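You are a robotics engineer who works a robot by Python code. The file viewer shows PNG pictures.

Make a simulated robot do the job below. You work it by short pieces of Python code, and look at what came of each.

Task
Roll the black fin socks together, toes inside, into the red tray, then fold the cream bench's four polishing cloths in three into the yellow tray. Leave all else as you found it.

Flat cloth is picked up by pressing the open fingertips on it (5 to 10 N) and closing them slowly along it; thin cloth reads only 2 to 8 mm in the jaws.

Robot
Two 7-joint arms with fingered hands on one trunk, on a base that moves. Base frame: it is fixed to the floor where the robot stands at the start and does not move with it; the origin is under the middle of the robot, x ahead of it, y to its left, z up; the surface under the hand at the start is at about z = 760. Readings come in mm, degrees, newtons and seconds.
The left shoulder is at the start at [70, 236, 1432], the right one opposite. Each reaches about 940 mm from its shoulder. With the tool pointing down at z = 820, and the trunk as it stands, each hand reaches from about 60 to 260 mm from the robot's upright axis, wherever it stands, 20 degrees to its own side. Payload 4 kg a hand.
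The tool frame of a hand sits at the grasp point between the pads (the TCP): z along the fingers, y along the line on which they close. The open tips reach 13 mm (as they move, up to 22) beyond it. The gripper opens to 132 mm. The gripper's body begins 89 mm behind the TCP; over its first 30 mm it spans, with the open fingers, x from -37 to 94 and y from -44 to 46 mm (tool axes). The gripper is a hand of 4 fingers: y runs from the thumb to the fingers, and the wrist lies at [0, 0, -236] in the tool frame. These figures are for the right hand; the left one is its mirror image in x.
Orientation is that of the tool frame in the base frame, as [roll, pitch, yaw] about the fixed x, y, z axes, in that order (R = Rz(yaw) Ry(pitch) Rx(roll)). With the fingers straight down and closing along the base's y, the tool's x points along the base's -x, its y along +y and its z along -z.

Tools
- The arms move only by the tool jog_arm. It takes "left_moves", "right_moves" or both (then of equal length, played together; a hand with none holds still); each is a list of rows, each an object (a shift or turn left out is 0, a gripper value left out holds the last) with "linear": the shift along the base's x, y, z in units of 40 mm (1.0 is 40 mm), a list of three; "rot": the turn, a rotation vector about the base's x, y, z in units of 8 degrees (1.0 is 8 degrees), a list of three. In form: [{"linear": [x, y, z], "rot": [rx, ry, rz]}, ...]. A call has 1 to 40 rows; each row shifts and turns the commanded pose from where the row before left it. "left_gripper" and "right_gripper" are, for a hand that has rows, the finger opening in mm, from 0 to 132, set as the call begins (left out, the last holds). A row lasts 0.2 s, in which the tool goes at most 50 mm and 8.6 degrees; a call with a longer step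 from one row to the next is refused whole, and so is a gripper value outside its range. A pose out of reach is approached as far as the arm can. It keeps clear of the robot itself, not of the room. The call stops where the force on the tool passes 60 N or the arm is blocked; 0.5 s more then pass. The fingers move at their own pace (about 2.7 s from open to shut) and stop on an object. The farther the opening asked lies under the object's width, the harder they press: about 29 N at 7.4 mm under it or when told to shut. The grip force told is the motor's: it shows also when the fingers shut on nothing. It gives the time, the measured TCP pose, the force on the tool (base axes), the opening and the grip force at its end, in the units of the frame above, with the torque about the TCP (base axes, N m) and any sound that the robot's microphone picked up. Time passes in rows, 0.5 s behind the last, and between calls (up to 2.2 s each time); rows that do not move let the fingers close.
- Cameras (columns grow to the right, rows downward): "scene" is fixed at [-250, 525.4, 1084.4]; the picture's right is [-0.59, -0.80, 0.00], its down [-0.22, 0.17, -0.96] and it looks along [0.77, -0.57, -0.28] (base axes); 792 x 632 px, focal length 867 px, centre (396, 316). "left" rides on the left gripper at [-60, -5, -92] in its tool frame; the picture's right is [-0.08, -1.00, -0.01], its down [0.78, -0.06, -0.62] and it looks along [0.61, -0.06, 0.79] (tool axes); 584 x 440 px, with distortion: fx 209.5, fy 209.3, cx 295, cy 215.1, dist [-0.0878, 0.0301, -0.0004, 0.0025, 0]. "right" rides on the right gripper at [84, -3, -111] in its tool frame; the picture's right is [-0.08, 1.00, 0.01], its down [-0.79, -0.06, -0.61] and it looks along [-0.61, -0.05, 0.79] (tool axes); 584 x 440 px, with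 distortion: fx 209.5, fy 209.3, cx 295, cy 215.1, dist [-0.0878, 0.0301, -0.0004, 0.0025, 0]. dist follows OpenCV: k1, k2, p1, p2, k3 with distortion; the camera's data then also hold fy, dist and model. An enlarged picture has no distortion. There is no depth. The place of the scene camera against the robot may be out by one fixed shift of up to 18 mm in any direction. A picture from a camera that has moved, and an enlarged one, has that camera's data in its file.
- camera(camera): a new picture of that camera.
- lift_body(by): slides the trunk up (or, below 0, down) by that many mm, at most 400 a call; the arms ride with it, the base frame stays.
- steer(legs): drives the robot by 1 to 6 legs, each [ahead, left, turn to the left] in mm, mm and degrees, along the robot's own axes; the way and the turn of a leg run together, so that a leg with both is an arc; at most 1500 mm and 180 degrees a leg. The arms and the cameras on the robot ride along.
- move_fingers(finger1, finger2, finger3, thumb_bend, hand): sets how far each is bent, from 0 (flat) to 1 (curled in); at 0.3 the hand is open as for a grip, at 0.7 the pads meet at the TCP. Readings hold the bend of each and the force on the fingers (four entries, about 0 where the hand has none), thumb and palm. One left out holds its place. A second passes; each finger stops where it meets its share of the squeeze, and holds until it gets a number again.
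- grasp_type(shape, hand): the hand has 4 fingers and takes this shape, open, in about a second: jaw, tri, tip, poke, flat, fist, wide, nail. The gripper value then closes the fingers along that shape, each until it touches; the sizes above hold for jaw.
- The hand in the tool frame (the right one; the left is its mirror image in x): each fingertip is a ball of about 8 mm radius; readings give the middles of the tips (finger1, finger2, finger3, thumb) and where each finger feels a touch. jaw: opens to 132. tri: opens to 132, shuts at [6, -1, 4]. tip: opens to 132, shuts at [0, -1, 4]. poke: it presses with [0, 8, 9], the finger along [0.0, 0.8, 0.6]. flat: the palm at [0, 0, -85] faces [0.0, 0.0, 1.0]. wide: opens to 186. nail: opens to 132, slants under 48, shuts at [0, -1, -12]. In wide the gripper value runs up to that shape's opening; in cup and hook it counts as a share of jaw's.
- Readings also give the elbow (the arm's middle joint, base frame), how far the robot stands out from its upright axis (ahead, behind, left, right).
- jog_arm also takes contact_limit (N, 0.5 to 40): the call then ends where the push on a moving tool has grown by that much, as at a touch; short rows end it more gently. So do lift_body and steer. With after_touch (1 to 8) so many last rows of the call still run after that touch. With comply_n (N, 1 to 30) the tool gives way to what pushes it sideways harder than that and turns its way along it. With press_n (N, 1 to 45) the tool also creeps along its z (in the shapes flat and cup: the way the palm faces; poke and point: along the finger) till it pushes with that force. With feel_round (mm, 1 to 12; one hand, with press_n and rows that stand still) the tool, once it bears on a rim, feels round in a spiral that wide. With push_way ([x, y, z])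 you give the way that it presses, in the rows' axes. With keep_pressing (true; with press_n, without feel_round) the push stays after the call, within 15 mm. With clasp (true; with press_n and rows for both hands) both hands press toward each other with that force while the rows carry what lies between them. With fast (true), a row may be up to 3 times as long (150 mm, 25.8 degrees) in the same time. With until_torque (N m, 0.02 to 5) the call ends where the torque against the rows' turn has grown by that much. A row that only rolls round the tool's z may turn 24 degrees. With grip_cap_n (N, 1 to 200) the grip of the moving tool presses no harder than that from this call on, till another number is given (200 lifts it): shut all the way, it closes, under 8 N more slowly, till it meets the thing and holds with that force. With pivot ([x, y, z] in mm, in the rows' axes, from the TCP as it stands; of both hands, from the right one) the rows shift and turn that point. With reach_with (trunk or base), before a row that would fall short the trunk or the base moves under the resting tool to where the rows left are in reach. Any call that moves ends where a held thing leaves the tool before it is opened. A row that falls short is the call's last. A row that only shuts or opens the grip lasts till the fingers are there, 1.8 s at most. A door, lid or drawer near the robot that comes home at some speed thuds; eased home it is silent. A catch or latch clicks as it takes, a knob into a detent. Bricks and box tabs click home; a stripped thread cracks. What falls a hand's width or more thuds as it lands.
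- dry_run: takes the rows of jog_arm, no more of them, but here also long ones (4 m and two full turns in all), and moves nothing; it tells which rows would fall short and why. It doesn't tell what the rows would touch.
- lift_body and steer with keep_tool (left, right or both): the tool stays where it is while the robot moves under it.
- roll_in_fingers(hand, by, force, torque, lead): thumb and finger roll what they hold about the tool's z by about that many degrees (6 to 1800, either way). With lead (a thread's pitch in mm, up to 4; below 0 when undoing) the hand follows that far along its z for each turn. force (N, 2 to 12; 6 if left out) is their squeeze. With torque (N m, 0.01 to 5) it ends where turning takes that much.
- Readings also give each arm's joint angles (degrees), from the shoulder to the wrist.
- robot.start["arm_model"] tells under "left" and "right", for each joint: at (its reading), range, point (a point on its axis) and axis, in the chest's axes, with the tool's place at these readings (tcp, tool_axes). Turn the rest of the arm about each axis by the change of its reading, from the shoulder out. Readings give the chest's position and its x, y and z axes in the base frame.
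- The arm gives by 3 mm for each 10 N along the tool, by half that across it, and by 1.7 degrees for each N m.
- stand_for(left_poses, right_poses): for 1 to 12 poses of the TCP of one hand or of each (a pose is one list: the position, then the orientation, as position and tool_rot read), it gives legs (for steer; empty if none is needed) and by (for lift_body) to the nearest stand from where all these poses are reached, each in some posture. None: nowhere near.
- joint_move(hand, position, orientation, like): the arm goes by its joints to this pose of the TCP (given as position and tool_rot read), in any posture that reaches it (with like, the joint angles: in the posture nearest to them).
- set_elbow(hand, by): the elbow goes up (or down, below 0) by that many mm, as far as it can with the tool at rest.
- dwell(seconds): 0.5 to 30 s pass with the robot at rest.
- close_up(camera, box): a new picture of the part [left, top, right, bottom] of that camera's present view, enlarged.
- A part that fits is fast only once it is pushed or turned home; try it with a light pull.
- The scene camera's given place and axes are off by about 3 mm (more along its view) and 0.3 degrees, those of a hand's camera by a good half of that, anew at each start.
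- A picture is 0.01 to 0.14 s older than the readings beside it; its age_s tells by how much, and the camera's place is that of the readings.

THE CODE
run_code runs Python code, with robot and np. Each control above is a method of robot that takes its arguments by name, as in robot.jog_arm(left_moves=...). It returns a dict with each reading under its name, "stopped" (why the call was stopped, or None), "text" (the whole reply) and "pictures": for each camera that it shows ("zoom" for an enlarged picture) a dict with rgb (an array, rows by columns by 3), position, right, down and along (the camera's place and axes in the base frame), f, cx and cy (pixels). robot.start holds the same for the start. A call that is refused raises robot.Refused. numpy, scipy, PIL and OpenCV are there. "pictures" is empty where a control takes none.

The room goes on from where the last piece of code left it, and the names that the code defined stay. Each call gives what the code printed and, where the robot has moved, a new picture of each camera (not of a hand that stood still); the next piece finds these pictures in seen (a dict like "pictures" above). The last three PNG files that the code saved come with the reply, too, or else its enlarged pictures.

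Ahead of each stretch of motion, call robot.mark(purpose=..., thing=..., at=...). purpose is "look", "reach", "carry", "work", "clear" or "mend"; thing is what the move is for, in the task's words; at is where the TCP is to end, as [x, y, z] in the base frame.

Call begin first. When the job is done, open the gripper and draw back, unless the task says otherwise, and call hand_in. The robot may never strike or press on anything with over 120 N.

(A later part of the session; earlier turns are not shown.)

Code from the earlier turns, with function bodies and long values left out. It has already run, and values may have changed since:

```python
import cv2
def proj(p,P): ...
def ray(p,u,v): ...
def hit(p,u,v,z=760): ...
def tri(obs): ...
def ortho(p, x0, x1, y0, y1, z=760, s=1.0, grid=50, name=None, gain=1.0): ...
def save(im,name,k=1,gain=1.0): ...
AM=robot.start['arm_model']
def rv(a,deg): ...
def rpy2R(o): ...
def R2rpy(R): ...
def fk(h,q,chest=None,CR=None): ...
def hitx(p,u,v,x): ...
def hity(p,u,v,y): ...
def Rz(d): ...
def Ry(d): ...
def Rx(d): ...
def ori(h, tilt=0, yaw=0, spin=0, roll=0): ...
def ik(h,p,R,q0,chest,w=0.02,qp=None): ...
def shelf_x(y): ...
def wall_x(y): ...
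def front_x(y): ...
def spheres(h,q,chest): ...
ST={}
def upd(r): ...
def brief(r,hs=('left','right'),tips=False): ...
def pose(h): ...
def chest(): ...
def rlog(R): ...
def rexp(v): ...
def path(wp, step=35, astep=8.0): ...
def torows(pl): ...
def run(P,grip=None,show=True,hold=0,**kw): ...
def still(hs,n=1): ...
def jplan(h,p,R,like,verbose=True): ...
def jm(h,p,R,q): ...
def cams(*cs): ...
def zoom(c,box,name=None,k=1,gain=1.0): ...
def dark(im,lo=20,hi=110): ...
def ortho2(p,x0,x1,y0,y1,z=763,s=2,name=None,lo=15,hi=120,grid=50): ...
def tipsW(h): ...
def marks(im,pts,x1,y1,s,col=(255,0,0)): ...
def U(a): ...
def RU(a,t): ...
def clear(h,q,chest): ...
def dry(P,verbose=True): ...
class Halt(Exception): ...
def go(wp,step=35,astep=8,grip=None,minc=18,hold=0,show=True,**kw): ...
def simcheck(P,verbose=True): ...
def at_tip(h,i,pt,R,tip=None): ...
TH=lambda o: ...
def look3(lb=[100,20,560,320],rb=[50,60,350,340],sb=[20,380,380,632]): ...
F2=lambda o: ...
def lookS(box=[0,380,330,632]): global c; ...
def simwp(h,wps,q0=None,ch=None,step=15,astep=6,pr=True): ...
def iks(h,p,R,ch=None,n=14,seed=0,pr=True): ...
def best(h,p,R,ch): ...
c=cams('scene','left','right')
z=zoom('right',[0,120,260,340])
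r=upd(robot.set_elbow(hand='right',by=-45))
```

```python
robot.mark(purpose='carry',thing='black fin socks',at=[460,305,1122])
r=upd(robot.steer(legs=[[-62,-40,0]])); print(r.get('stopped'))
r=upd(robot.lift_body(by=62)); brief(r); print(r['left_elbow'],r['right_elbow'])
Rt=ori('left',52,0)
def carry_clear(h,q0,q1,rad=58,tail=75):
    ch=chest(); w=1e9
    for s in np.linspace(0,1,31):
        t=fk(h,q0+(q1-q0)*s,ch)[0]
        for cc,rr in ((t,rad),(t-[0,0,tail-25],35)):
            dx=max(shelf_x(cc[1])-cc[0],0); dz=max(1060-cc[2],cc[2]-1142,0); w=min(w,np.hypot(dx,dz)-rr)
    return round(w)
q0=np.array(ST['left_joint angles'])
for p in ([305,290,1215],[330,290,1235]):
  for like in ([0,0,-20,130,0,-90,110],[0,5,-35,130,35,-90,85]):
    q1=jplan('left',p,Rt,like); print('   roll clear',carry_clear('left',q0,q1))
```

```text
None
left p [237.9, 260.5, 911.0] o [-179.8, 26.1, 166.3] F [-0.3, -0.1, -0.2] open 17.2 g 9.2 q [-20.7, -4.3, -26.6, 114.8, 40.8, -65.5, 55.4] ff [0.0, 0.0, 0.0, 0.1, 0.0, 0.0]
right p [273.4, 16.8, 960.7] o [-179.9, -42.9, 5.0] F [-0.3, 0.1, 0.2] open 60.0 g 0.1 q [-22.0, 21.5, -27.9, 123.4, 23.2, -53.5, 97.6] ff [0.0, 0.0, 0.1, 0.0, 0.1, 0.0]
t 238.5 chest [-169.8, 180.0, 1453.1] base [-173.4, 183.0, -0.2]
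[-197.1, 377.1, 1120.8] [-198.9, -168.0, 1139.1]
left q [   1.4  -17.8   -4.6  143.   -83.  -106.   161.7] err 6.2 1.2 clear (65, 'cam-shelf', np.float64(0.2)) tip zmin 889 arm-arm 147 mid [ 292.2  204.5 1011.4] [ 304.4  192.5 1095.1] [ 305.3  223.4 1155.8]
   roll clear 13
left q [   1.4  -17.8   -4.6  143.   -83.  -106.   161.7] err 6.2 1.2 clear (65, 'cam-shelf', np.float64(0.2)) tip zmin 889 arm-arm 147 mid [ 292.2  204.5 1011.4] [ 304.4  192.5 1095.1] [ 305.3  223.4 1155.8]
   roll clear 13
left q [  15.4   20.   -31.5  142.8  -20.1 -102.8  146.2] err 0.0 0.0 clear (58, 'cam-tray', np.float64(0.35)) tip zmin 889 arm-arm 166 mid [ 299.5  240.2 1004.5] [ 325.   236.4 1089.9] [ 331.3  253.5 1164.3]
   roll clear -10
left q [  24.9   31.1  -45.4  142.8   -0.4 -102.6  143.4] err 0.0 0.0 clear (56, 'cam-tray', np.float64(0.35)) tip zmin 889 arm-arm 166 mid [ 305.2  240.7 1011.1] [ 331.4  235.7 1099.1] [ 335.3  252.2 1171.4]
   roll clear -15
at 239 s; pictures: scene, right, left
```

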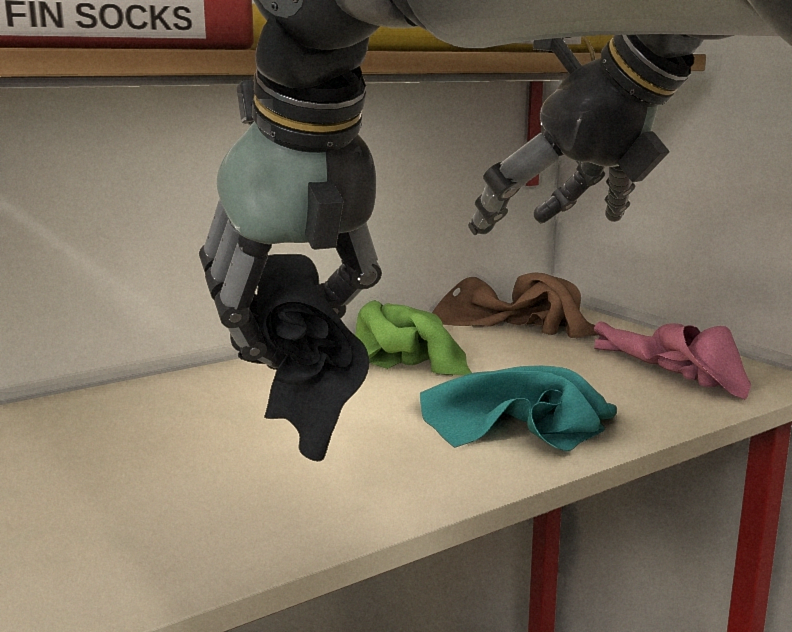

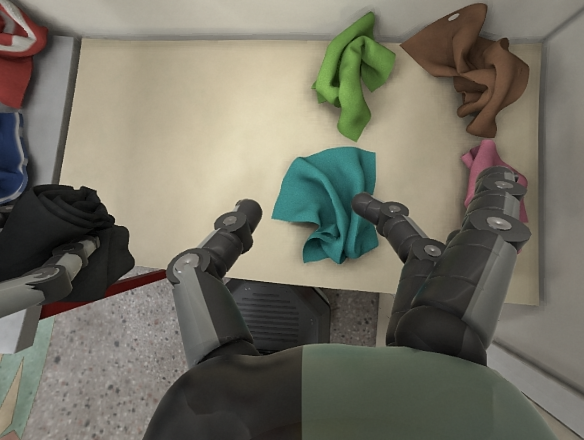

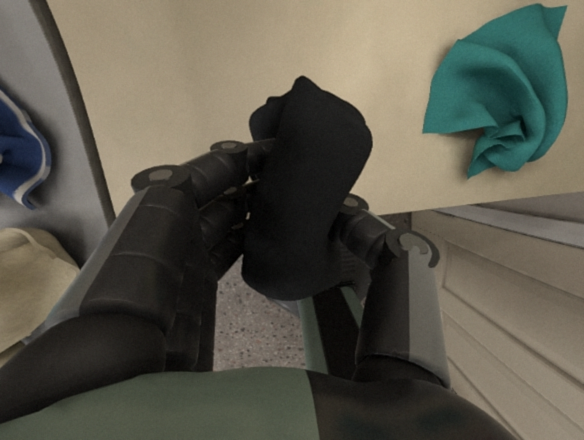

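```python
V0={k:seen[k] for k in seen}
cands={'A':[([285,250,1000],ori('left',34,-4)),([305,235,1120],ori('left',45,5)),([312,235,1205],ori('left',54,8)),([380,265,1230],ori('left',55,4))],
'B':[([285,230,1000],ori('left',34,-8)),([305,200,1120],ori('left',45,-3)),([312,200,1205],ori('left',52,0)),([380,250,1230],ori('left',55,0))],
'C':[([285,260,1000],ori('left',38,0)),([305,260,1120],ori('left',54,14)),([312,260,1205],ori('left',64,20)),([380,280,1230],ori('left',60,10))]}
for k,wl in cands.items():
    print(k); simwp('left',wl,step=30); print(dry(path({'left':wl},30,7)))
```

```text
A
[ 285.  250. 1000.] q [ -8.  -7. -38. 118.  79. -62.  35.] err 0.0 (73, 'fore-scenecam') aa 119 elbow [-126.  353. 1111.]
[ 305.  235. 1120.] q [-11. -22. -42. 128.  83. -41.  23.] err 4.7 (83, 'cam-tray') aa 119 elbow [-137.  266. 1140.]
[ 312.  235. 1205.] q [ -9. -22. -49. 134.  83. -32.  23.] err 9.1 (134, 'palm-tray') aa 154 elbow [-132.  263. 1141.]
[ 380.  265. 1230.] q [  4. -22. -35. 130.  83. -47.  17.] err 9.3 (123, 'palm-tray') aa 166 elbow [ -51.  269. 1141.]
True
B
[ 285.  230. 1000.] q [ -8.  -6. -40. 117.  77. -64.  36.] err 0.0 (73, 'fore-scenecam') aa 112 elbow [-122.  358. 1110.]
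[ 305.  200. 1120.] q [-10. -22. -43. 126.  83. -46.  20.] err 3.5 (82, 'cam-tray') aa 110 elbow [-131.  265. 1140.]
[ 312.  200. 1205.] q [ -8. -22. -50. 133.  83. -38.  20.] err 10.3 (133, 'palm-tray') aa 149 elbow [-126.  263. 1141.]
[ 380.  250. 1230.] q [  5. -22. -36. 130.  83. -50.  16.] err 9.9 (123, 'palm-tray') aa 164 elbow [ -49.  268. 1142.]
True
C
[ 285.  260. 1000.] q [-14.  -8. -36. 120.  69. -55.  44.] err 0.0 (74, 'fore-scenecam') aa 125 elbow [-160.  346. 1117.]
[ 305.  260. 1120.] q [-12. -18. -45. 126.  81. -31.  36.] err 0.0 (92, 'cam-shelf') aa 121 elbow [-147.  288. 1132.]
[ 312.  260. 1205.] q [-10. -22. -51. 129.  83. -16.  33.] err 1.5 (136, 'palm-tray') aa 136 elbow [-134.  263. 1142.]
[ 380.  280. 1230.] q [  4. -22. -37. 129.  83. -39.  21.] err 3.9 (125, 'palm-tray') aa 155 elbow [ -55.  268. 1141.]
left hand would fall short: row 10, 11, 12 (row 10: joint 6, 7 at its end (1 is at the shoulder); short by 28.0 mm and 4.0 degrees; another posture of the arm reaches the last pose; with reach_with the robot looks for a place from which the rows are in reach)
False
at 239 s; pictures: scene
```

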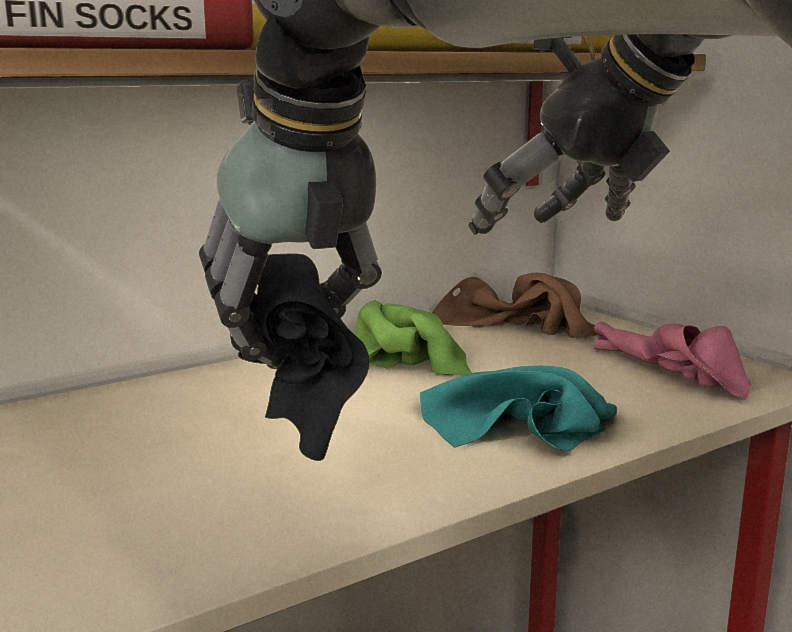

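```python
r=go({'left':cands['A'][:3]},step=30,astep=7,minc=15)
print(r['left_elbow'])
c=cams('left')
save(c['left']['rgb'],'b.png',k=2)
ortho(c['left'],300,680,-100,560,z=1140,s=1.8,name='c.png')
```

```text
left rows 12 end q [ -9. -22. -49. 134.  83. -32.  23.] maxerr 9.1 min clear (73, 'fore-scenecam', 1)
left p [312.1, 234.6, 1205.1] o [179.9, 54.1, -172.0] F [0.0, 0.1, 0.1] open 14.6 g 9.1 q [77.9, 25.4, -111.4, 135.5, 39.5, -115.3, 166.3] ff [0.0, 0.0, 0.0, 0.0, 0.1, 0.1]
t 243.4 chest [-167.9, 180.8, 1453.3] base [-173.4, 183.0, -0.2]
[215.9, 539.2, 1374.1]
at 244 s; pictures: scene, left, b.png, c.png
```

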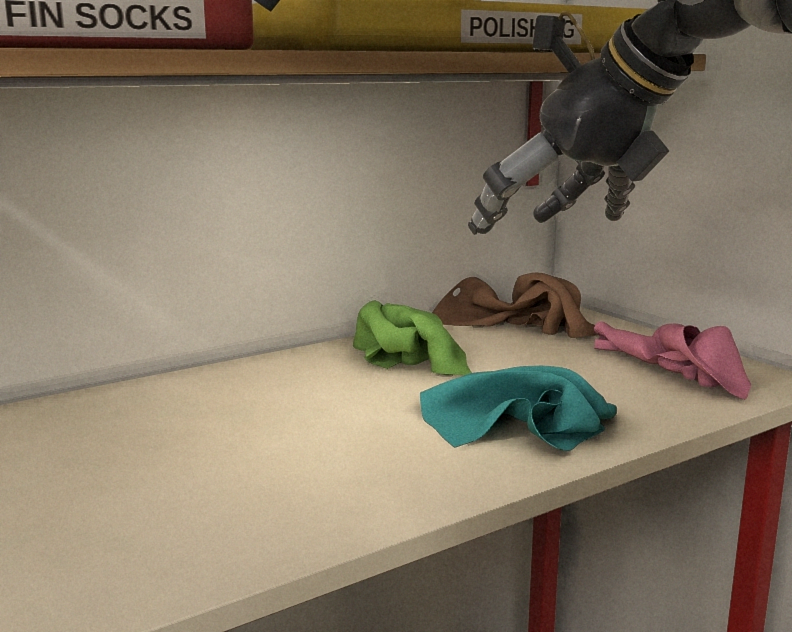

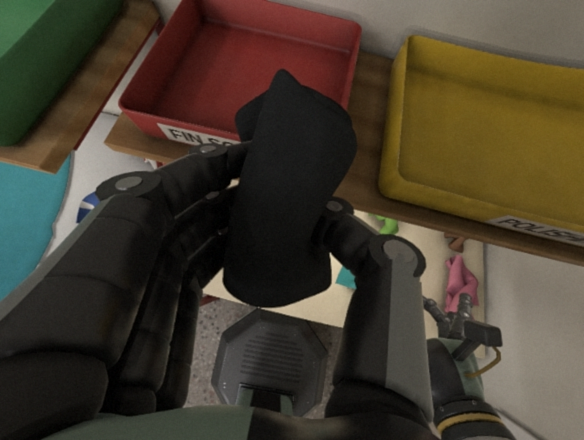

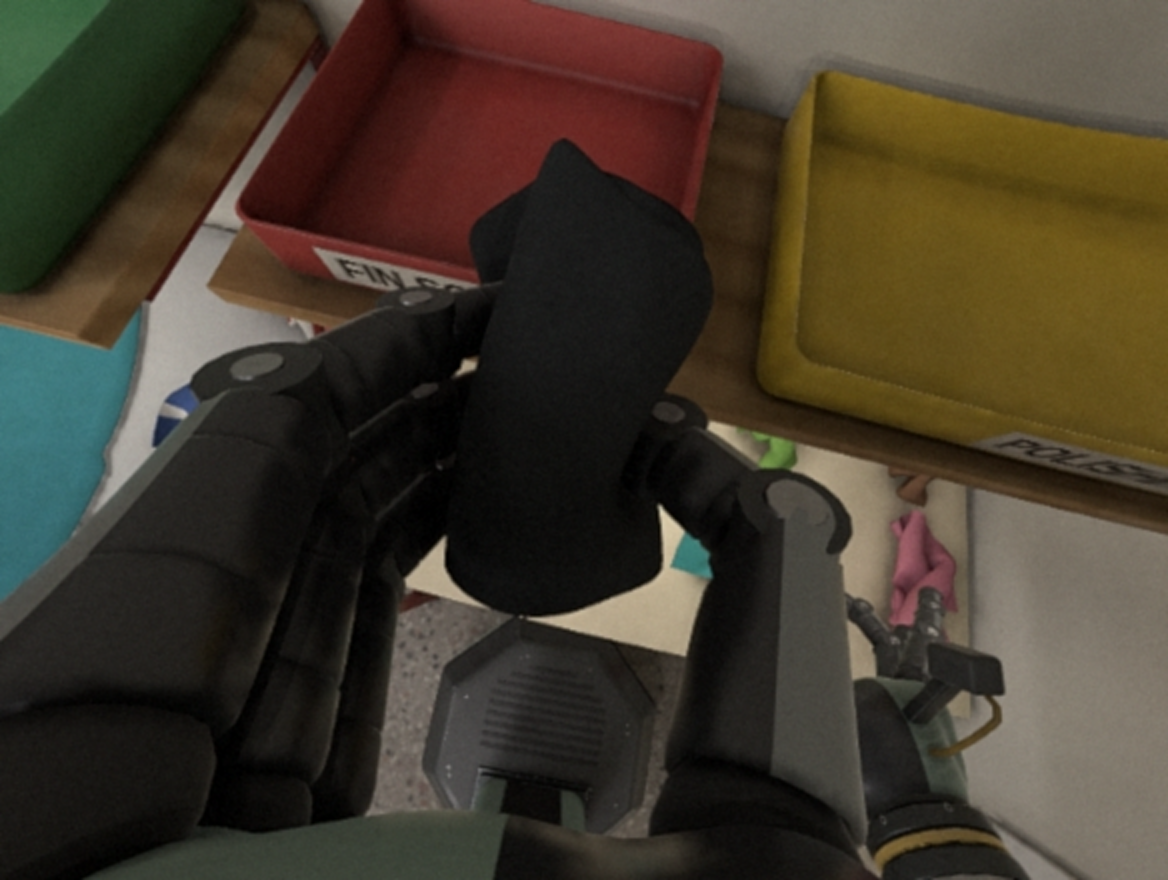

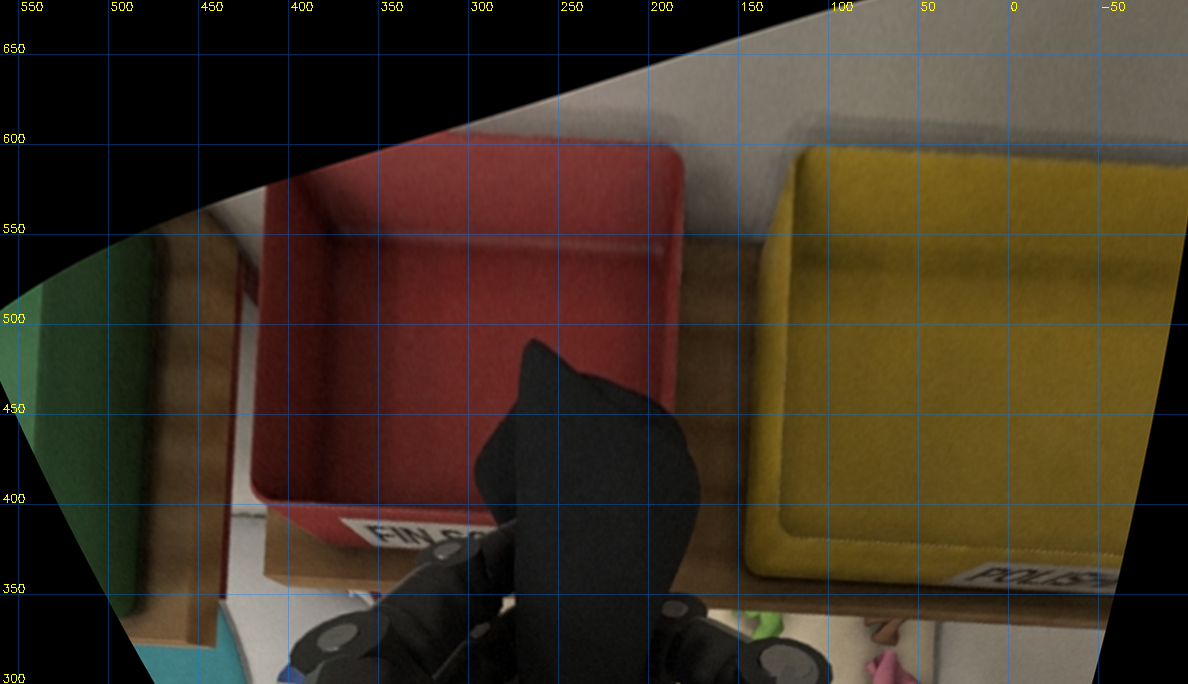

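```python
V1=c['left']
wl=[([390,275,1228],ori('left',50,2)),([488,335,1210],ori('left',38,-2)),([490,338,1178],ori('left',34,-3))]
simwp('left',wl,step=30)
r=go({'left':wl},step=[28,28,14],astep=7,minc=15)
print(r['left_elbow'])
c=cams('left')
save(c['left']['rgb'],'b.png',k=2,gain=1.3)
ortho(c['left'],300,680,-100,560,z=1098,s=1.8,name='c.png',gain=1.3)
```

```text
[ 390.  275. 1228.] q [  62.   34.  -88.  129.   62. -105.  118.] err 0.0 (132, 'palm-tray') aa 206 elbow [ 170.  585. 1310.]
[ 488.  335. 1210.] q [  44.   19.  -47.  104.   79. -108.   57.] err 0.0 (109, 'palm-tray') aa 262 elbow [ 150.  507. 1227.]
[ 490.  338. 1178.] q [  41.   16.  -43.  100.   80. -108.   51.] err 0.0 (81, 'palm-tray') aa 288 elbow [ 142.  489. 1213.]
left rows 12 end q [  34.   11.  -31.  104.   56. -102.   64.] maxerr 0.3 min clear (81, 'palm-tray', 12)
left p [489.7, 338.1, 1178.3] o [-179.7, 34.1, 177.0] F [-0.5, -0.5, -0.2] open 14.8 g 9.1 q [36.5, 12.8, -35.8, 102.7, 66.6, -104.5, 58.0] ff [0.0, 0.0, 0.0, 0.1, 0.0, 0.1]
t 247.2 chest [-167.5, 180.7, 1453.1] base [-173.4, 183.0, -0.2]
[123.9, 474.9, 1193.3]
at 247 s; pictures: scene, left, b.png, c.png
```

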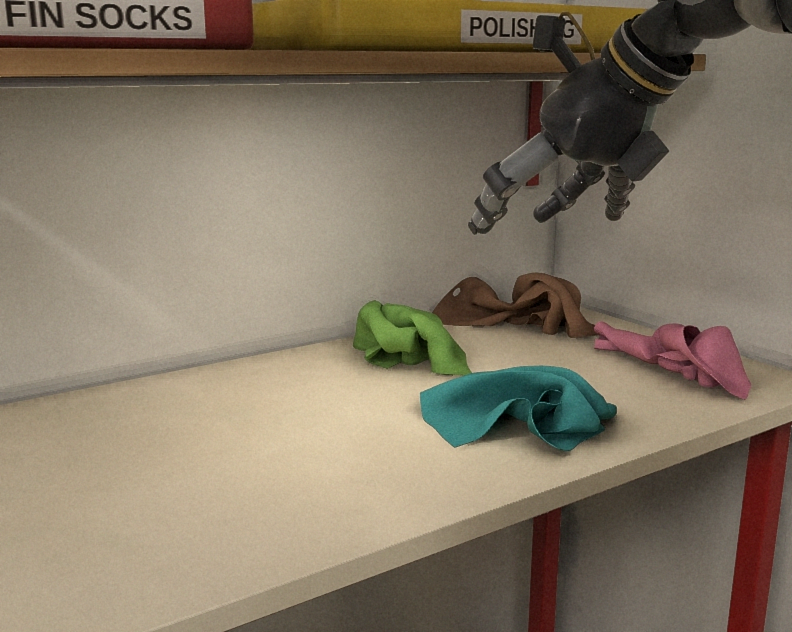

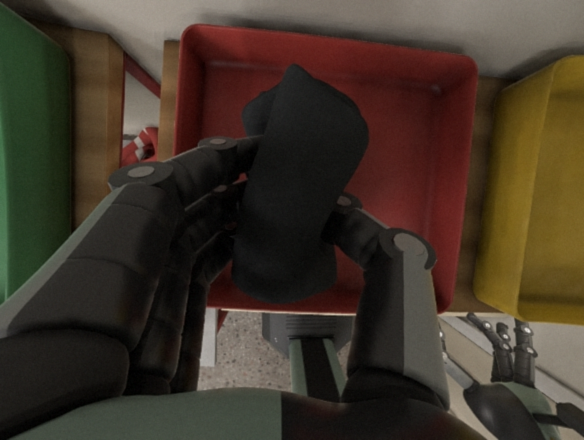

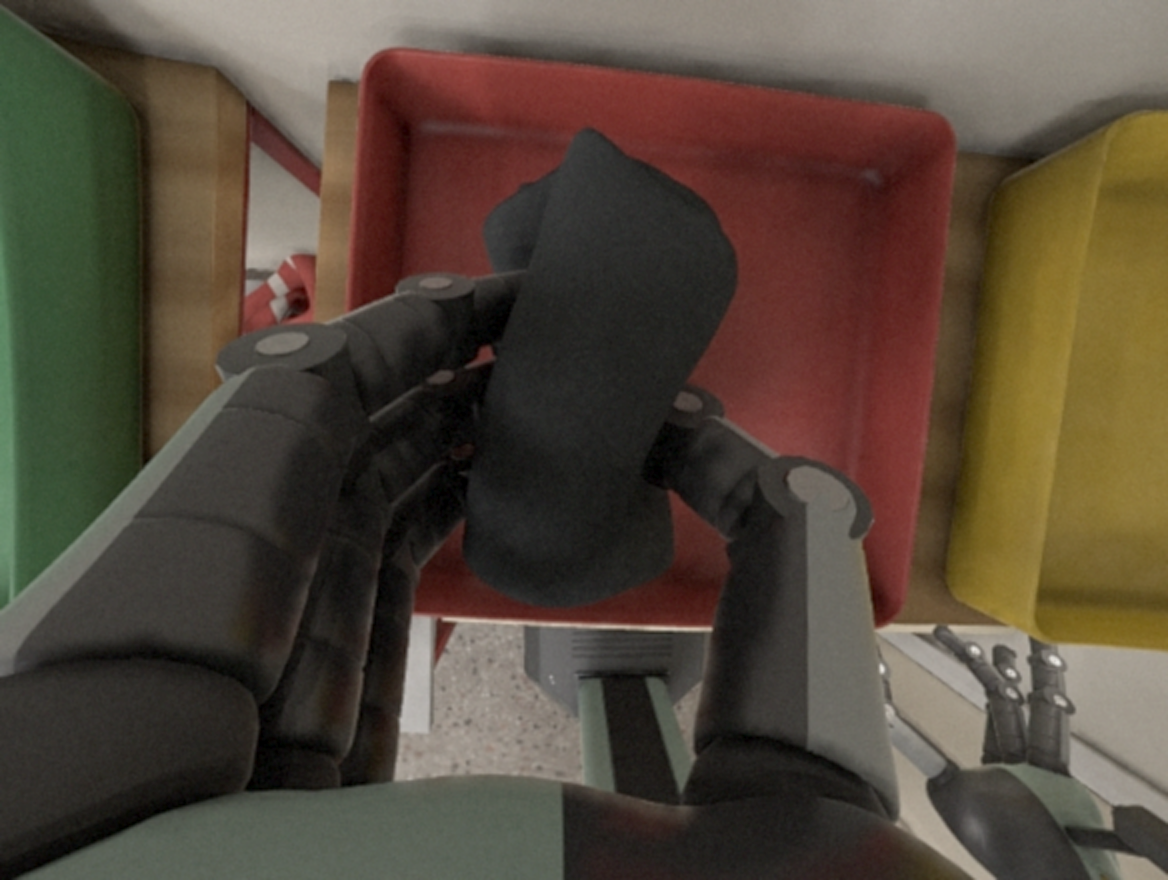

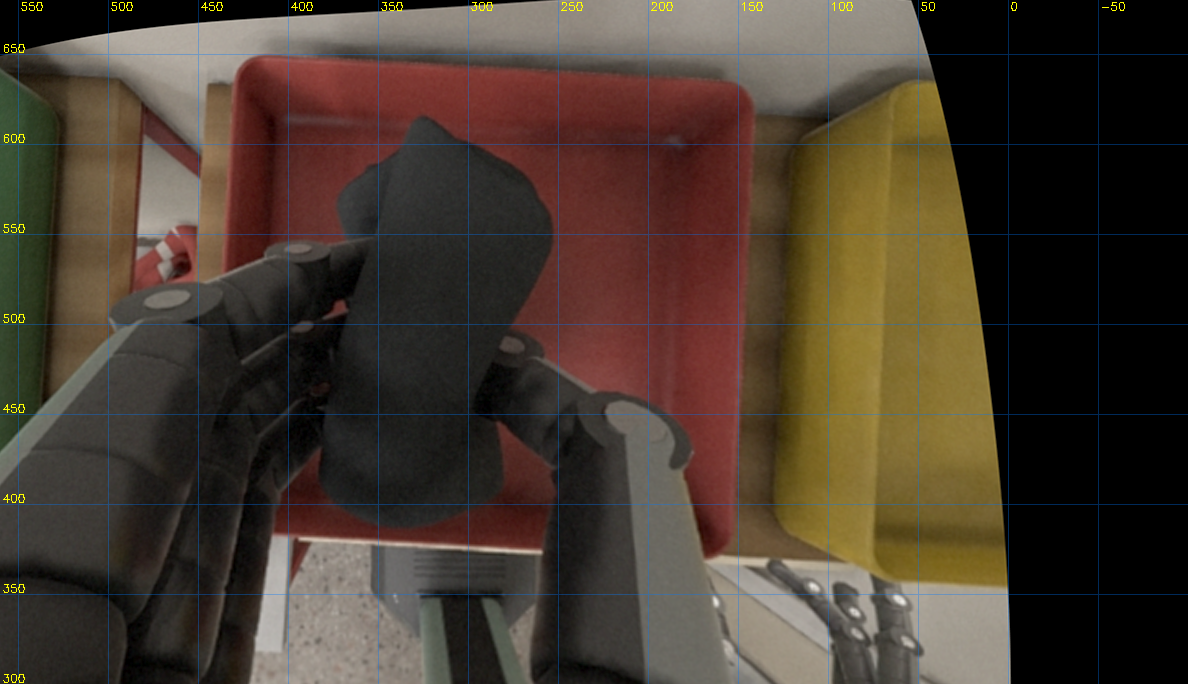

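```python
V2=c['left']
for n,a,b in [('red rim BR',(720,53),(950,120)),('red floor BR',(697,103),(872,177)),('red floor BL',(408,40),(412,125)),('yel rim BL',(820,75),(1115,120)),('yel rim FL',(800,358),(1035,635)),('yel foot FL',(762,388),(952,592))]:
    print(n,tri([(V1,a[0]/2,a[1]/2),(V2,b[0]/2,b[1]/2)]))
```

```text
red rim BR (array([ 604.2,  180.3, 1134.1]), [0.5977512301609554, 0.5977512301609019])
red floor BR (array([ 599.5,  186.4, 1101.3]), [0.6330179373371997, 0.6330179373369644])
red floor BL (array([ 611.7,  407. , 1100.7]), [1.9171470237810586, 1.9171470237810697])
yel rim BL (array([ 606.4,  110.5, 1132.4]), [0.30570332019521473, 0.30570332019494606])
yel rim FL (array([ 385.4,  122.1, 1135.1]), [0.09984405196827105, 0.09984405196833662])
yel foot FL (array([ 385.7,  121.9, 1094.3]), [0.8420099271379027, 0.8420099271378778])
at 247 s; pictures: none, as the robot has not moved
```

```python
R=ori('left',31,-4,0,-6)
r=go({'left':[([491,334,1160],ori('left',33,-3,0,-3)),([493,304,1140],R),([494,280,1130],R)]},step=10,astep=6,minc=10)
T0=tipsW('left')[3].copy(); print(tipsW('left'))
robot.mark(purpose='clear',thing='black fin socks',at=[480,320,1200])
wp=[]
for k in range(1,9):
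    o=min(15+10*k,88); R=ori('left',31,-4,0,min(-6+2*k,4)); wp.append((at_tip('left',3,T0+np.array([0,-0.5*k,0.6*k]),R,TH(o)),R))
r=go({'left':wp},step=20,minc=10,grip={'left':88})
c=cams('left')
save(c['left']['rgb'],'b.png',k=2,gain=1.5)
```

```text
left rows 9 end q [ 32.  -1. -28.  94.  68. -96.  50.] maxerr 0.0 min clear (36, 'palm-tray', 9)
left p [493.7, 279.2, 1130.0] o [-173.3, 30.9, 179.6] F [0.0, -0.2, -0.2] open 14.8 g 8.7 q [31.4, -0.9, -28.3, 95.2, 64.5, -96.1, 53.8] ff [0.0, 0.1, 0.1, 0.0, 0.0, 0.0]
t 250.1 chest [-167.7, 180.3, 1453.4] base [-173.4, 183.0, -0.2]
[[ 516.8  287.3 1136.9]
 [ 497.6  290.3 1124.3]
 [ 477.1  287.9 1113. ]
 [ 493.8  259.5 1129.8]]
left rows 8 end q [  37.    9.  -40.   95.   64. -101.   61.] maxerr 0.0 min clear (38, 'palm-tray', 1)
left p [495.6, 308.9, 1141.2] o [175.2, 30.6, 173.4] F [-0.5, -0.2, 0.4] open 86.6 g 0.1 q [37.2, 9.4, -40.4, 95.6, 63.4, -101.2, 61.2] ff [0.0, 0.0, 0.0, 0.0, 0.1, 0.0]
t 251.8 chest [-167.7, 180.6, 1453.4] base [-173.4, 183.0, -0.2]
at 252 s; pictures: scene, left, b.png
```

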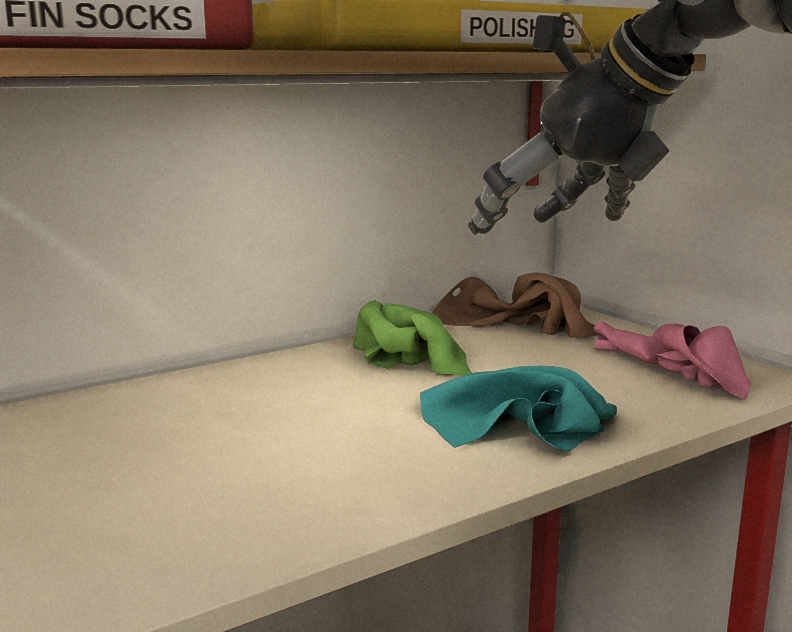

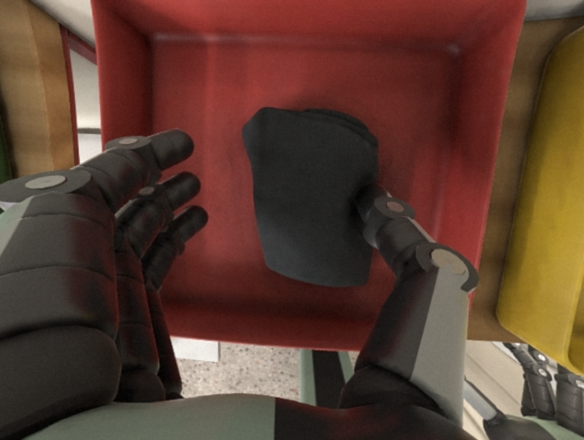

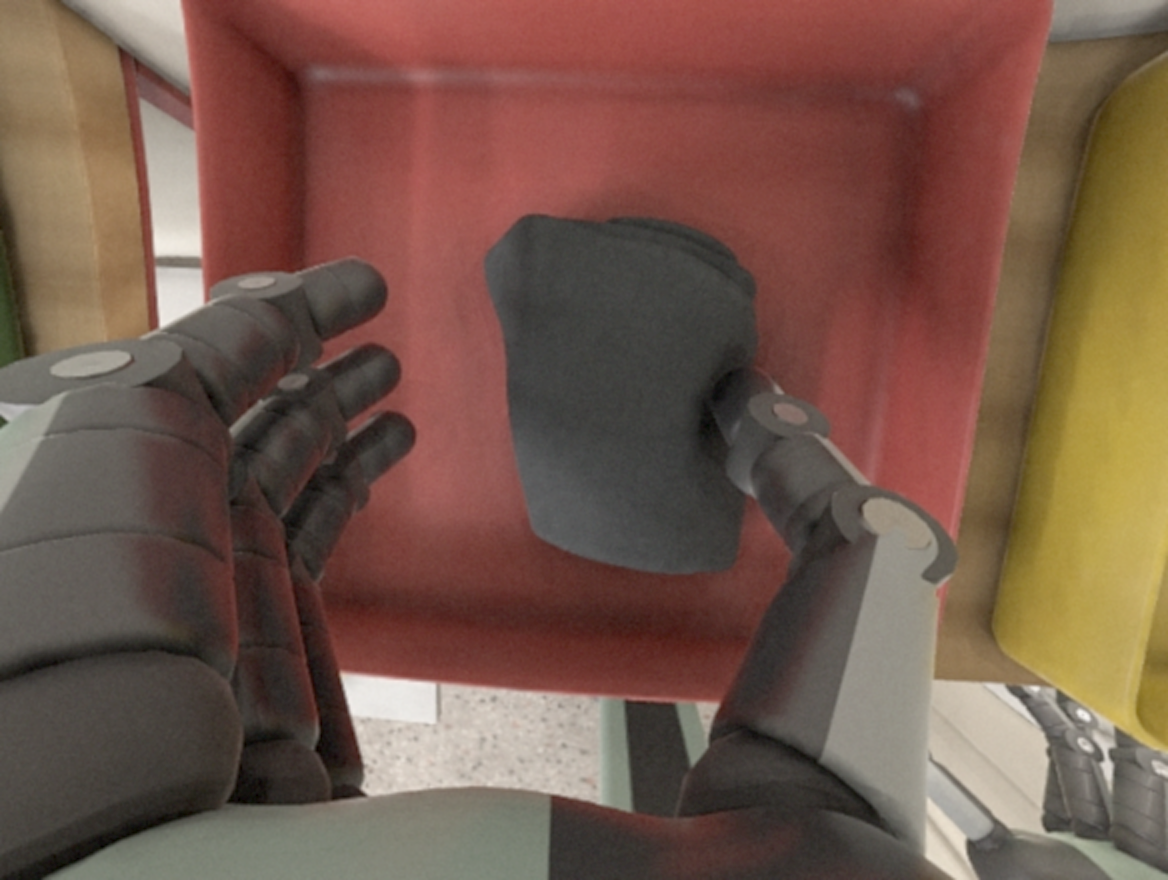

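```python
r=go({'left':[([490,306,1180],ori('left',36,-4,0,2)),([440,300,1190],ori('left',45,-4)),([345,295,1180],ori('left',56,-6))]},step=[14,26,30],astep=7,minc=10)
print(r['left_elbow'])
c=cams('left')
z=zoom('left',[180,0,420,180]); save(dark(z['rgb'],5,110),'b.png',k=1.8)
```

```text
left rows 9 end q [  60.   48. -101.  139.   46.  -84.  138.] maxerr 0.2 min clear (59, 'palm-tray', 1)
left p [344.6, 295.5, 1180.0] o [-179.6, 55.9, 174.4] F [0.0, 0.1, 0.7] open 86.7 g 0.1 q [58.6, 49.1, -98.7, 139.2, 41.3, -83.6, 141.1] ff [0.0, 0.0, 0.0, 0.1, 0.1, 0.0]
t 254.8 chest [-168.1, 181.6, 1453.7] base [-173.4, 183.1, -0.2]
[111.0, 659.2, 1319.0]
at 255 s; pictures: scene, left, b.png
```

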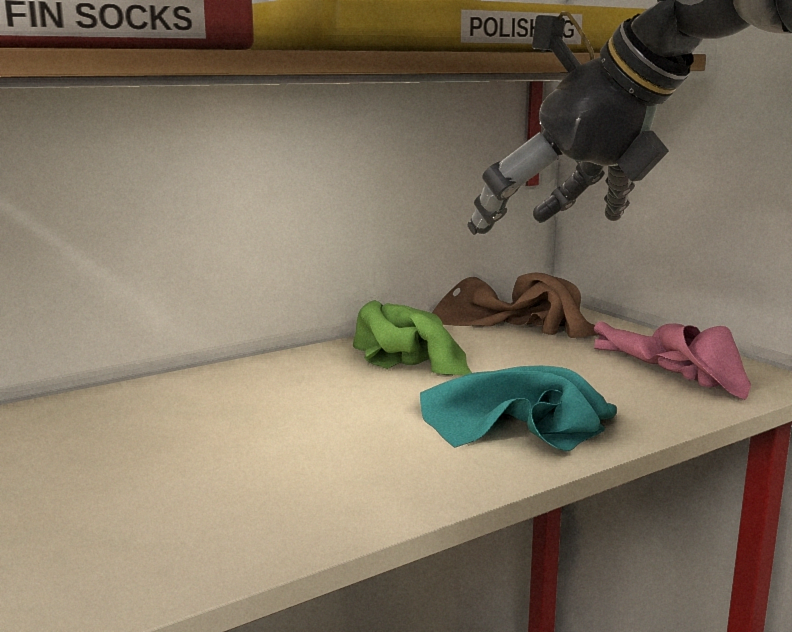

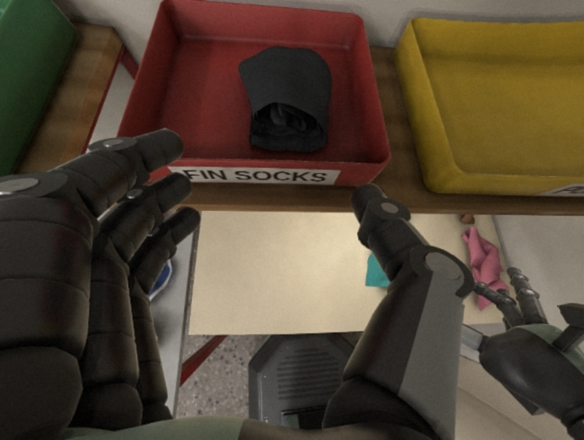

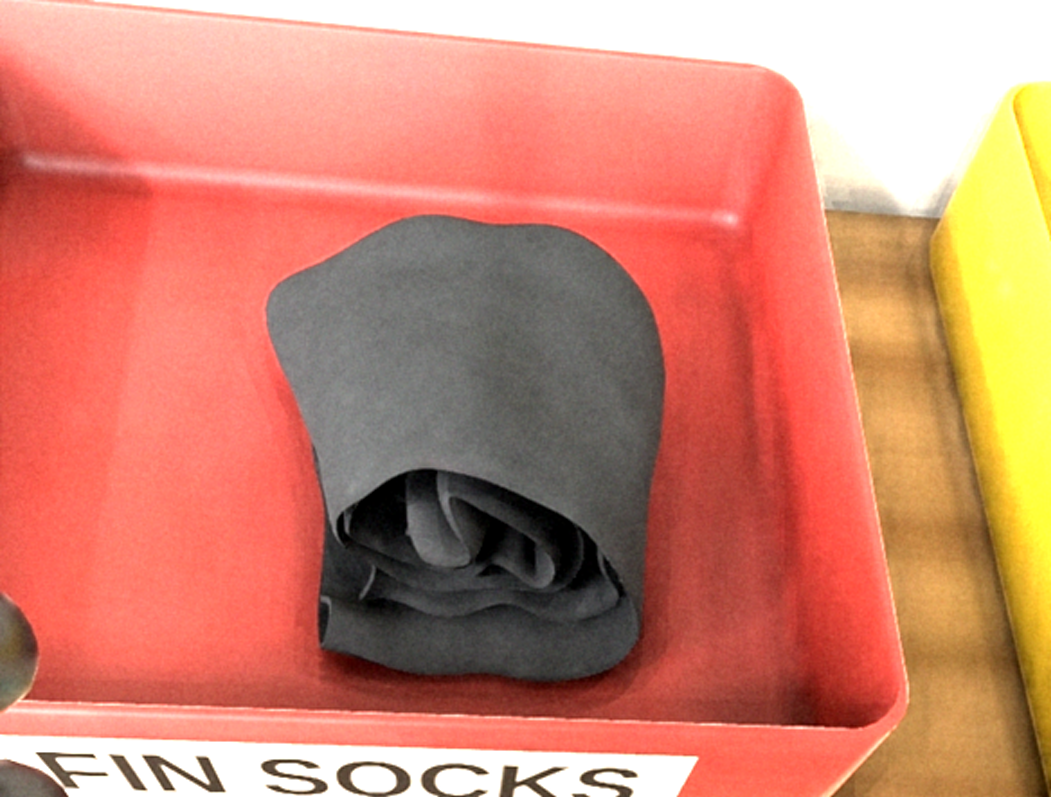

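```python
c=cams('scene','right')
z1=zoom('scene',[405,320,635,480],'a.png',k=1.5,gain=1.3)
z2=zoom('right',[240,125,420,280],'b.png',k=2,gain=1.3)
o1=ortho(c['right'],170,440,-130,130,z=763,s=2.6,gain=1.3); o2=ortho(V0['left'],170,440,-130,130,z=763,s=2.6,gain=1.3)
save(np.hstack([o1,o2]),'c.png')
```

```text
at 255 s; pictures: a.png, b.png, c.png
```

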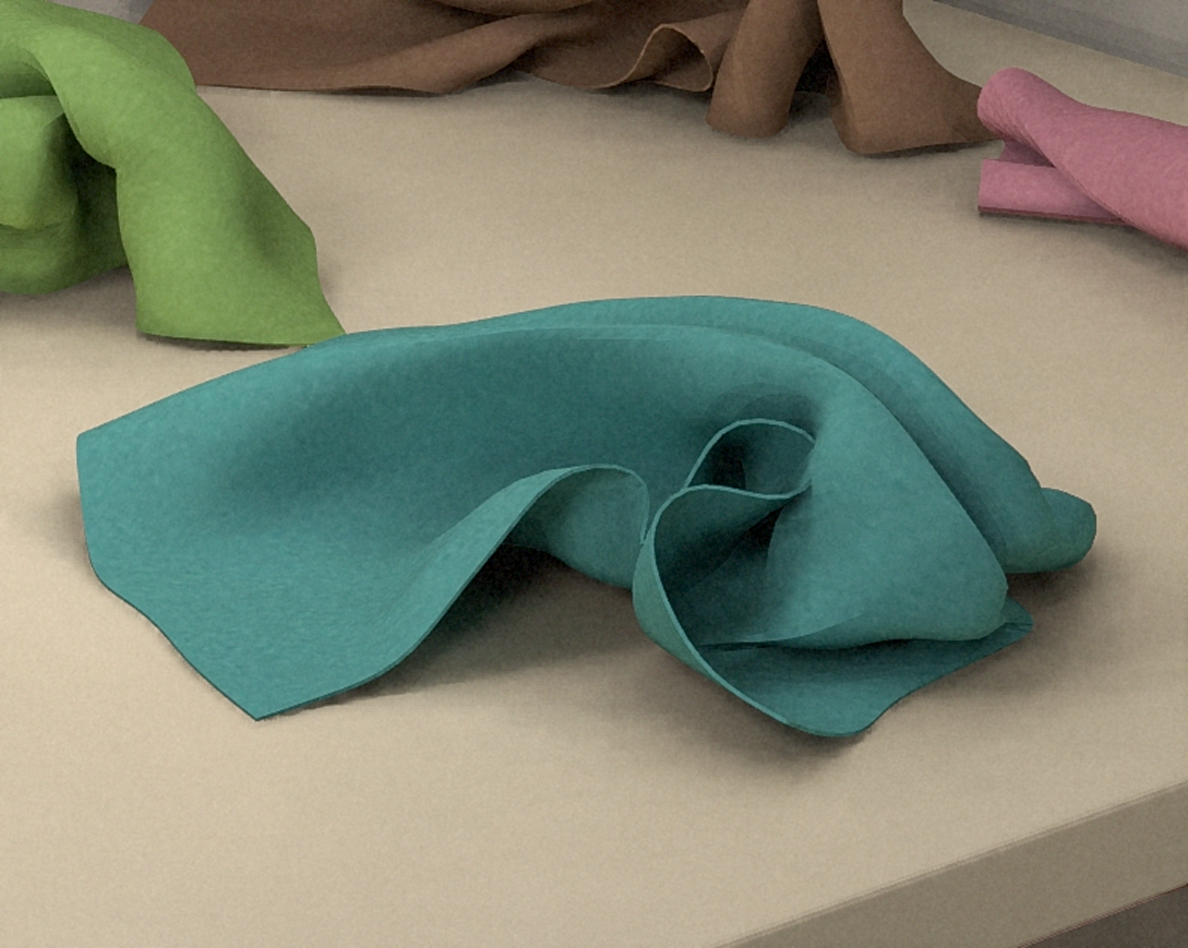

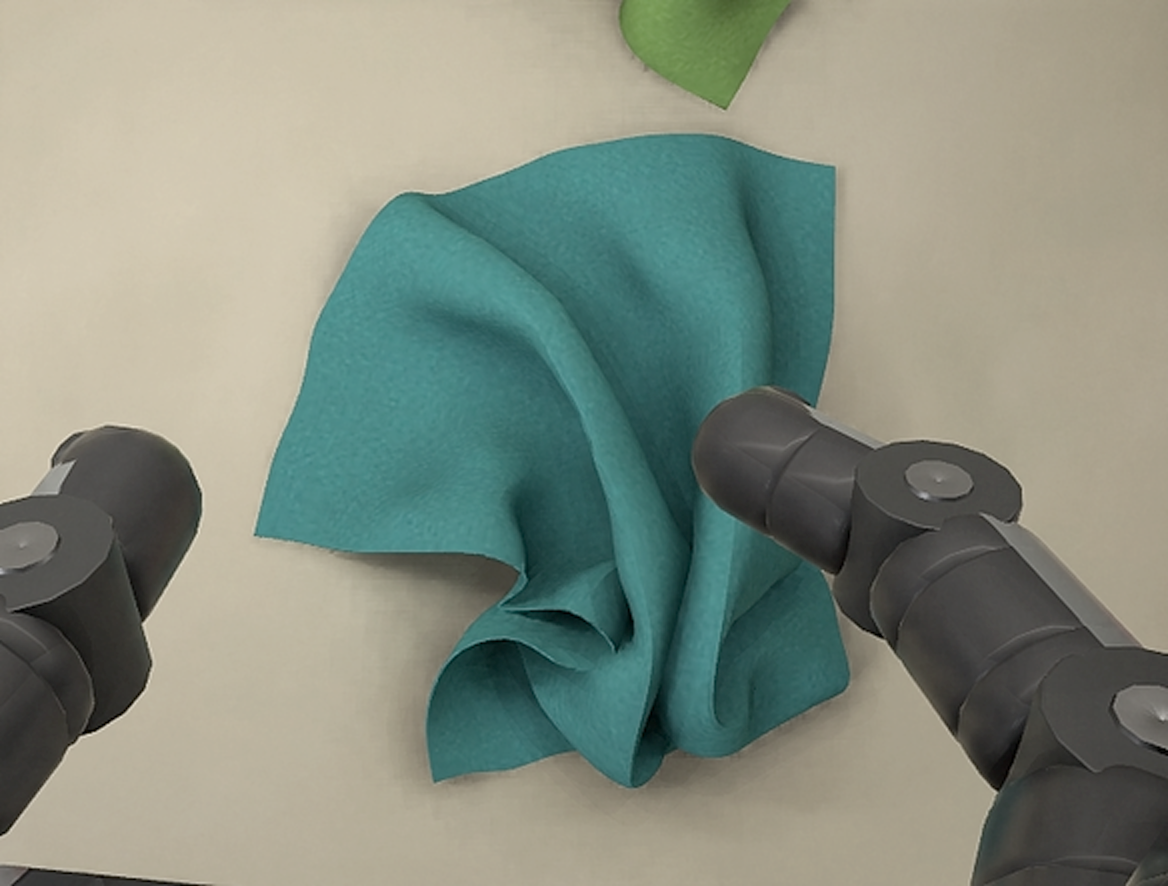

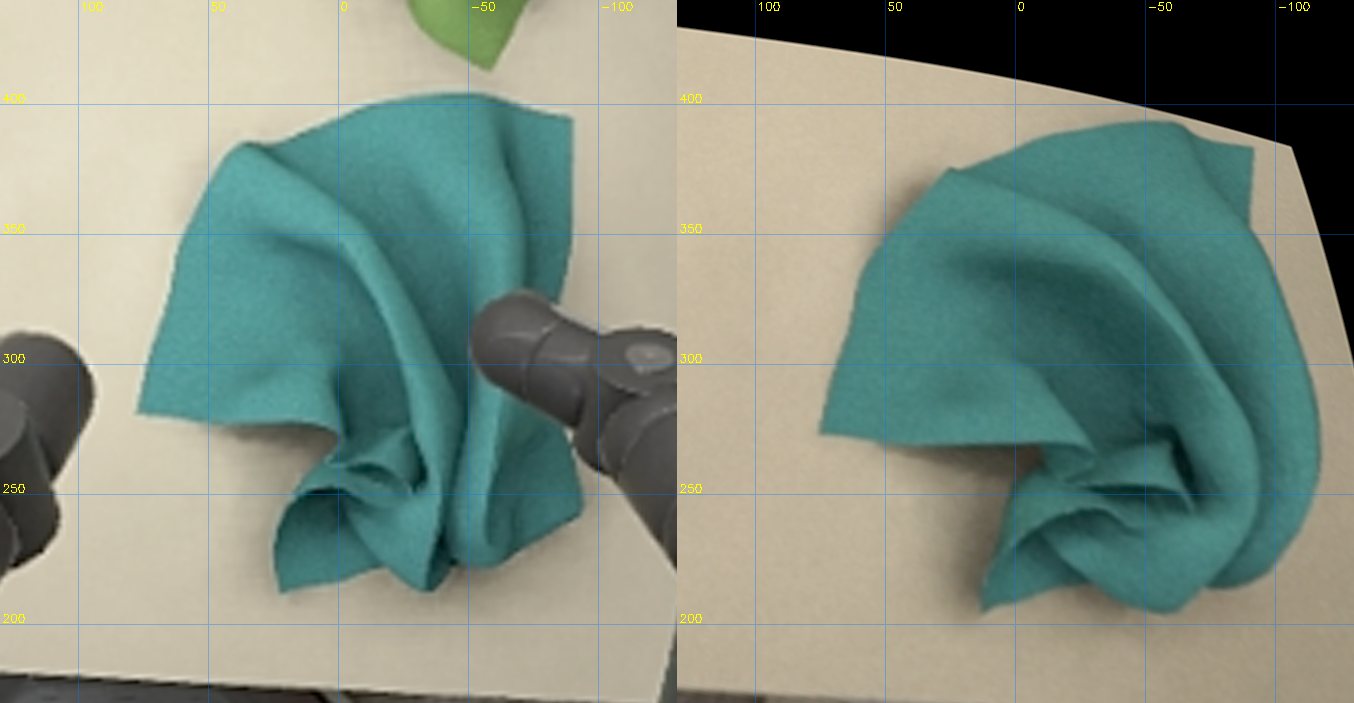

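```python
for n,(u_,v_) in [('C1',(255,536)),('C2',(835,167)),('C3',(434,782))]:
    print(n,hit(z2,u_/2,v_/2,762))
print('scene C1',hit(z1,257/1.5,719/1.5,762))
for yw in (15,30,45):
    for tl in (10,22):
        print('L',yw,tl); o=iks('left',[290,60,780],ori('left',tl,yw),n=4)
print('R'); o=iks('right',[380,-72,778],ori('right',34,-5),n=6)
```

```text
C1 [280.1  76.7 762. ]
C2 [394.5 -91.5 762. ]
C3 [210.6  21.6 762. ]
scene C1 [281.7  68.3 762. ]
L 15 10
   [ 17. -22. -44.  43.  28. -63. 127.] (82, 'palm-bench') elb [  15.  267. 1161.]
   [ 17. -22. -44.  43.  28. -63. 127.] (82, 'palm-bench') elb [  15.  267. 1161.]
   [ 17. -22. -44.  43.  28. -63. 127.] (82, 'palm-bench') elb [  15.  267. 1161.]
   [ 20. -16. -51.  47.   9. -68. 150.] (82, 'palm-bench') elb [  30.  296. 1154.]
L 15 22
   [ 14. -22. -53.  42.  40. -54. 126.] (76, 'palm-bench') elb [  -5.  264. 1155.]
   [ 14. -22. -53.  42.  40. -54. 126.] (76, 'palm-bench') elb [  -5.  264. 1155.]
   [ 14. -22. -53.  42.  40. -54. 126.] (76, 'palm-bench') elb [  -5.  264. 1155.]
   [ 18. -16. -64.  47.  27. -62. 145.] (76, 'palm-bench') elb [  14.  295. 1148.]
L 30 10
   [ 20. -22. -47.  40.  23. -66. 149.] (82, 'palm-bench') elb [  28.  266. 1167.]
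   [ 20. -22. -47.  40.  23. -66. 149.] (82, 'palm-bench') elb [  28.  266. 1167.]
   [ 20. -22. -47.  40.  23. -66. 149.] (82, 'palm-bench') elb [  28.  266. 1167.]
   [ 21. -20. -50.  42.  15. -68. 159.] (82, 'palm-bench') elb [  34.  278. 1163.]
L 30 22
   [ 21. -22. -63.  36.  29. -64. 158.] (76, 'palm-bench') elb [  25.  261. 1168.]
   [ 21. -22. -63.  36.  29. -64. 158.] (76, 'palm-bench') elb [  25.  261. 1168.]
   [ 21. -22. -63.  36.  29. -64. 158.] (76, 'palm-bench') elb [  25.  261. 1168.]
   [ 21. -22. -64.  36.  28. -64. 160.] (76, 'palm-bench') elb [  26.  263. 1168.]
L 45 10
   [  40.  -22.  -72.   23.  -40.  -54. -123.] (53, 'fore-shelf') elb [ 107.  259. 1221.]
L 45 22
R
   [  3. -22.  30.  77.   4. -38.  55.] (63, 'palm-bench') elb [ -53.   61. 1128.]
   [  3. -22.  30.  77.   4. -38.  55.] (63, 'palm-bench') elb [ -53.   61. 1128.]
   [ -2. -10.  12.  77.   4. -39.  76.] (63, 'palm-bench') elb [ -80.   -2. 1110.]
   [ -2.  10. -12.  77.   2. -40. 109.] (63, 'palm-bench') elb [ -81. -109. 1110.]
   [  3.  22. -29.  77.   1. -41. 130.] (63, 'palm-bench') elb [ -57. -171. 1128.]
   [  4.  25. -34.  77.   0. -41. 135.] (63, 'palm-bench') elb [ -49. -185. 1135.]
at 255 s; pictures: none, as the robot has not moved
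```

```python
ch2=chest()+[0,0,-60]
wl=[([300,270,1020],ori('left',42,0)),([285,160,900],ori('left',24,14)),([288,70,825],ori('left',14,26))]
wr=[([300,-10,890],ori('right',42,2)),([345,-55,860],ori('right',38,-2)),([375,-72,820],ori('right',35,-5))]
simwp('left',wl,ch=ch2,step=30); simwp('right',wr,ch=ch2,step=30)
```

```text
[ 300.  270. 1020.] q [ 49.  39. -99. 131.  45. -92. 142.] err 0.0 (82, 'cam-tray') aa 190 elbow [ 116.  611. 1200.]
[285. 160. 900.] q [ 29.  11. -80.  99.  49. -98. 133.] err 0.0 (59, 'cam-shelf') aa 53 elbow [  72.  452. 1092.]
[288.  70. 825.] q [ 20. -13. -62.  68.  43. -87. 135.] err 0.0 (80, 'cam-lamp') aa -34 elbow [  27.  315. 1085.]
[300. -10. 890.] q [-20.  21. -23. 119.  16. -55. 104.] err 0.0 (68, 'cam-shelf') aa 261 elbow [-183. -165. 1074.]
[345. -55. 860.] q [-13.  17. -13. 110.   2. -57. 111.] err 0.0 (46, 'cam-lamp') aa 274 elbow [-147. -147. 1061.]
[375. -72. 820.] q [ -7.  14. -11.  98.  -0. -55. 112.] err 0.0 (57, 'cam-lamp') aa 300 elbow [-110. -133. 1055.]
at 255 s; pictures: none, as the robot has not moved
```

```python
robot.mark(purpose='reach',thing='teal polishing cloth',at=[290,62,777])
r=upd(robot.grasp_type(shape='tip',hand='left'))
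r=upd(robot.lift_body(by=-60))
r=go({'left':wl,'right':wr},step=36,astep=8,minc=15,grip={'left':28,'right':28})
print(r['left_elbow'],r['right_elbow'])
c=cams('left','right')
def draw_tips(im,h,x1,y1,s,col=(255,0,0)):
    for i,t in enumerate(tipsW(h)):
        cv2.circle(im,(int((y1-t[1])*s),int((x1-t[0])*s)),int(8*s),col,1)
    return im
o1=draw_tips(ortho(c['left'],220,380,-20,140,z=762,s=4,gain=1.3,grid=20),'left',380,140,4)
o2=draw_tips(ortho(c['right'],300,460,-150,10,z=762,s=4,gain=1.3,grid=20),'right',460,10,4)
save(np.hstack([o1,o2]),'c.png')
```

```text
left rows 13 end q [ 20. -12. -62.  68.  43. -87. 136.] maxerr 0.0 min clear (59, 'cam-shelf', 7)
right rows 13 end q [ -7.  14. -11.  98.  -0. -55. 112.] maxerr 0.0 min clear (46, 'cam-lamp', 9)
arm-arm 19 ('wrist', 'wrist', 13) start 249
left rows 13 end q [ 20. -12. -62.  68.  43. -87. 136.] maxerr 0.0 min clear (59, 'cam-shelf', 7)
right rows 13 end q [ -7.  14. -11.  98.  -0. -55. 112.] maxerr 0.0 min clear (46, 'cam-lamp', 9)
arm-arm 19 ('wrist', 'wrist', 13) start 249
Traceback (most recent call last):
  File "code115", line 4, in <module>
    r=go({'left':wl,'right':wr},step=36,astep=8,minc=15,grip={'left':28,'right':28})
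  File "code32", line 41, in go
    if W<minc: simcheck(P); raise Halt('clearance %s'%W)
                            ^^^^^^^^^^^^^^^^^^^^^^^^^^^^
Halt: clearance -1
at 257 s; pictures: scene, right, left
```

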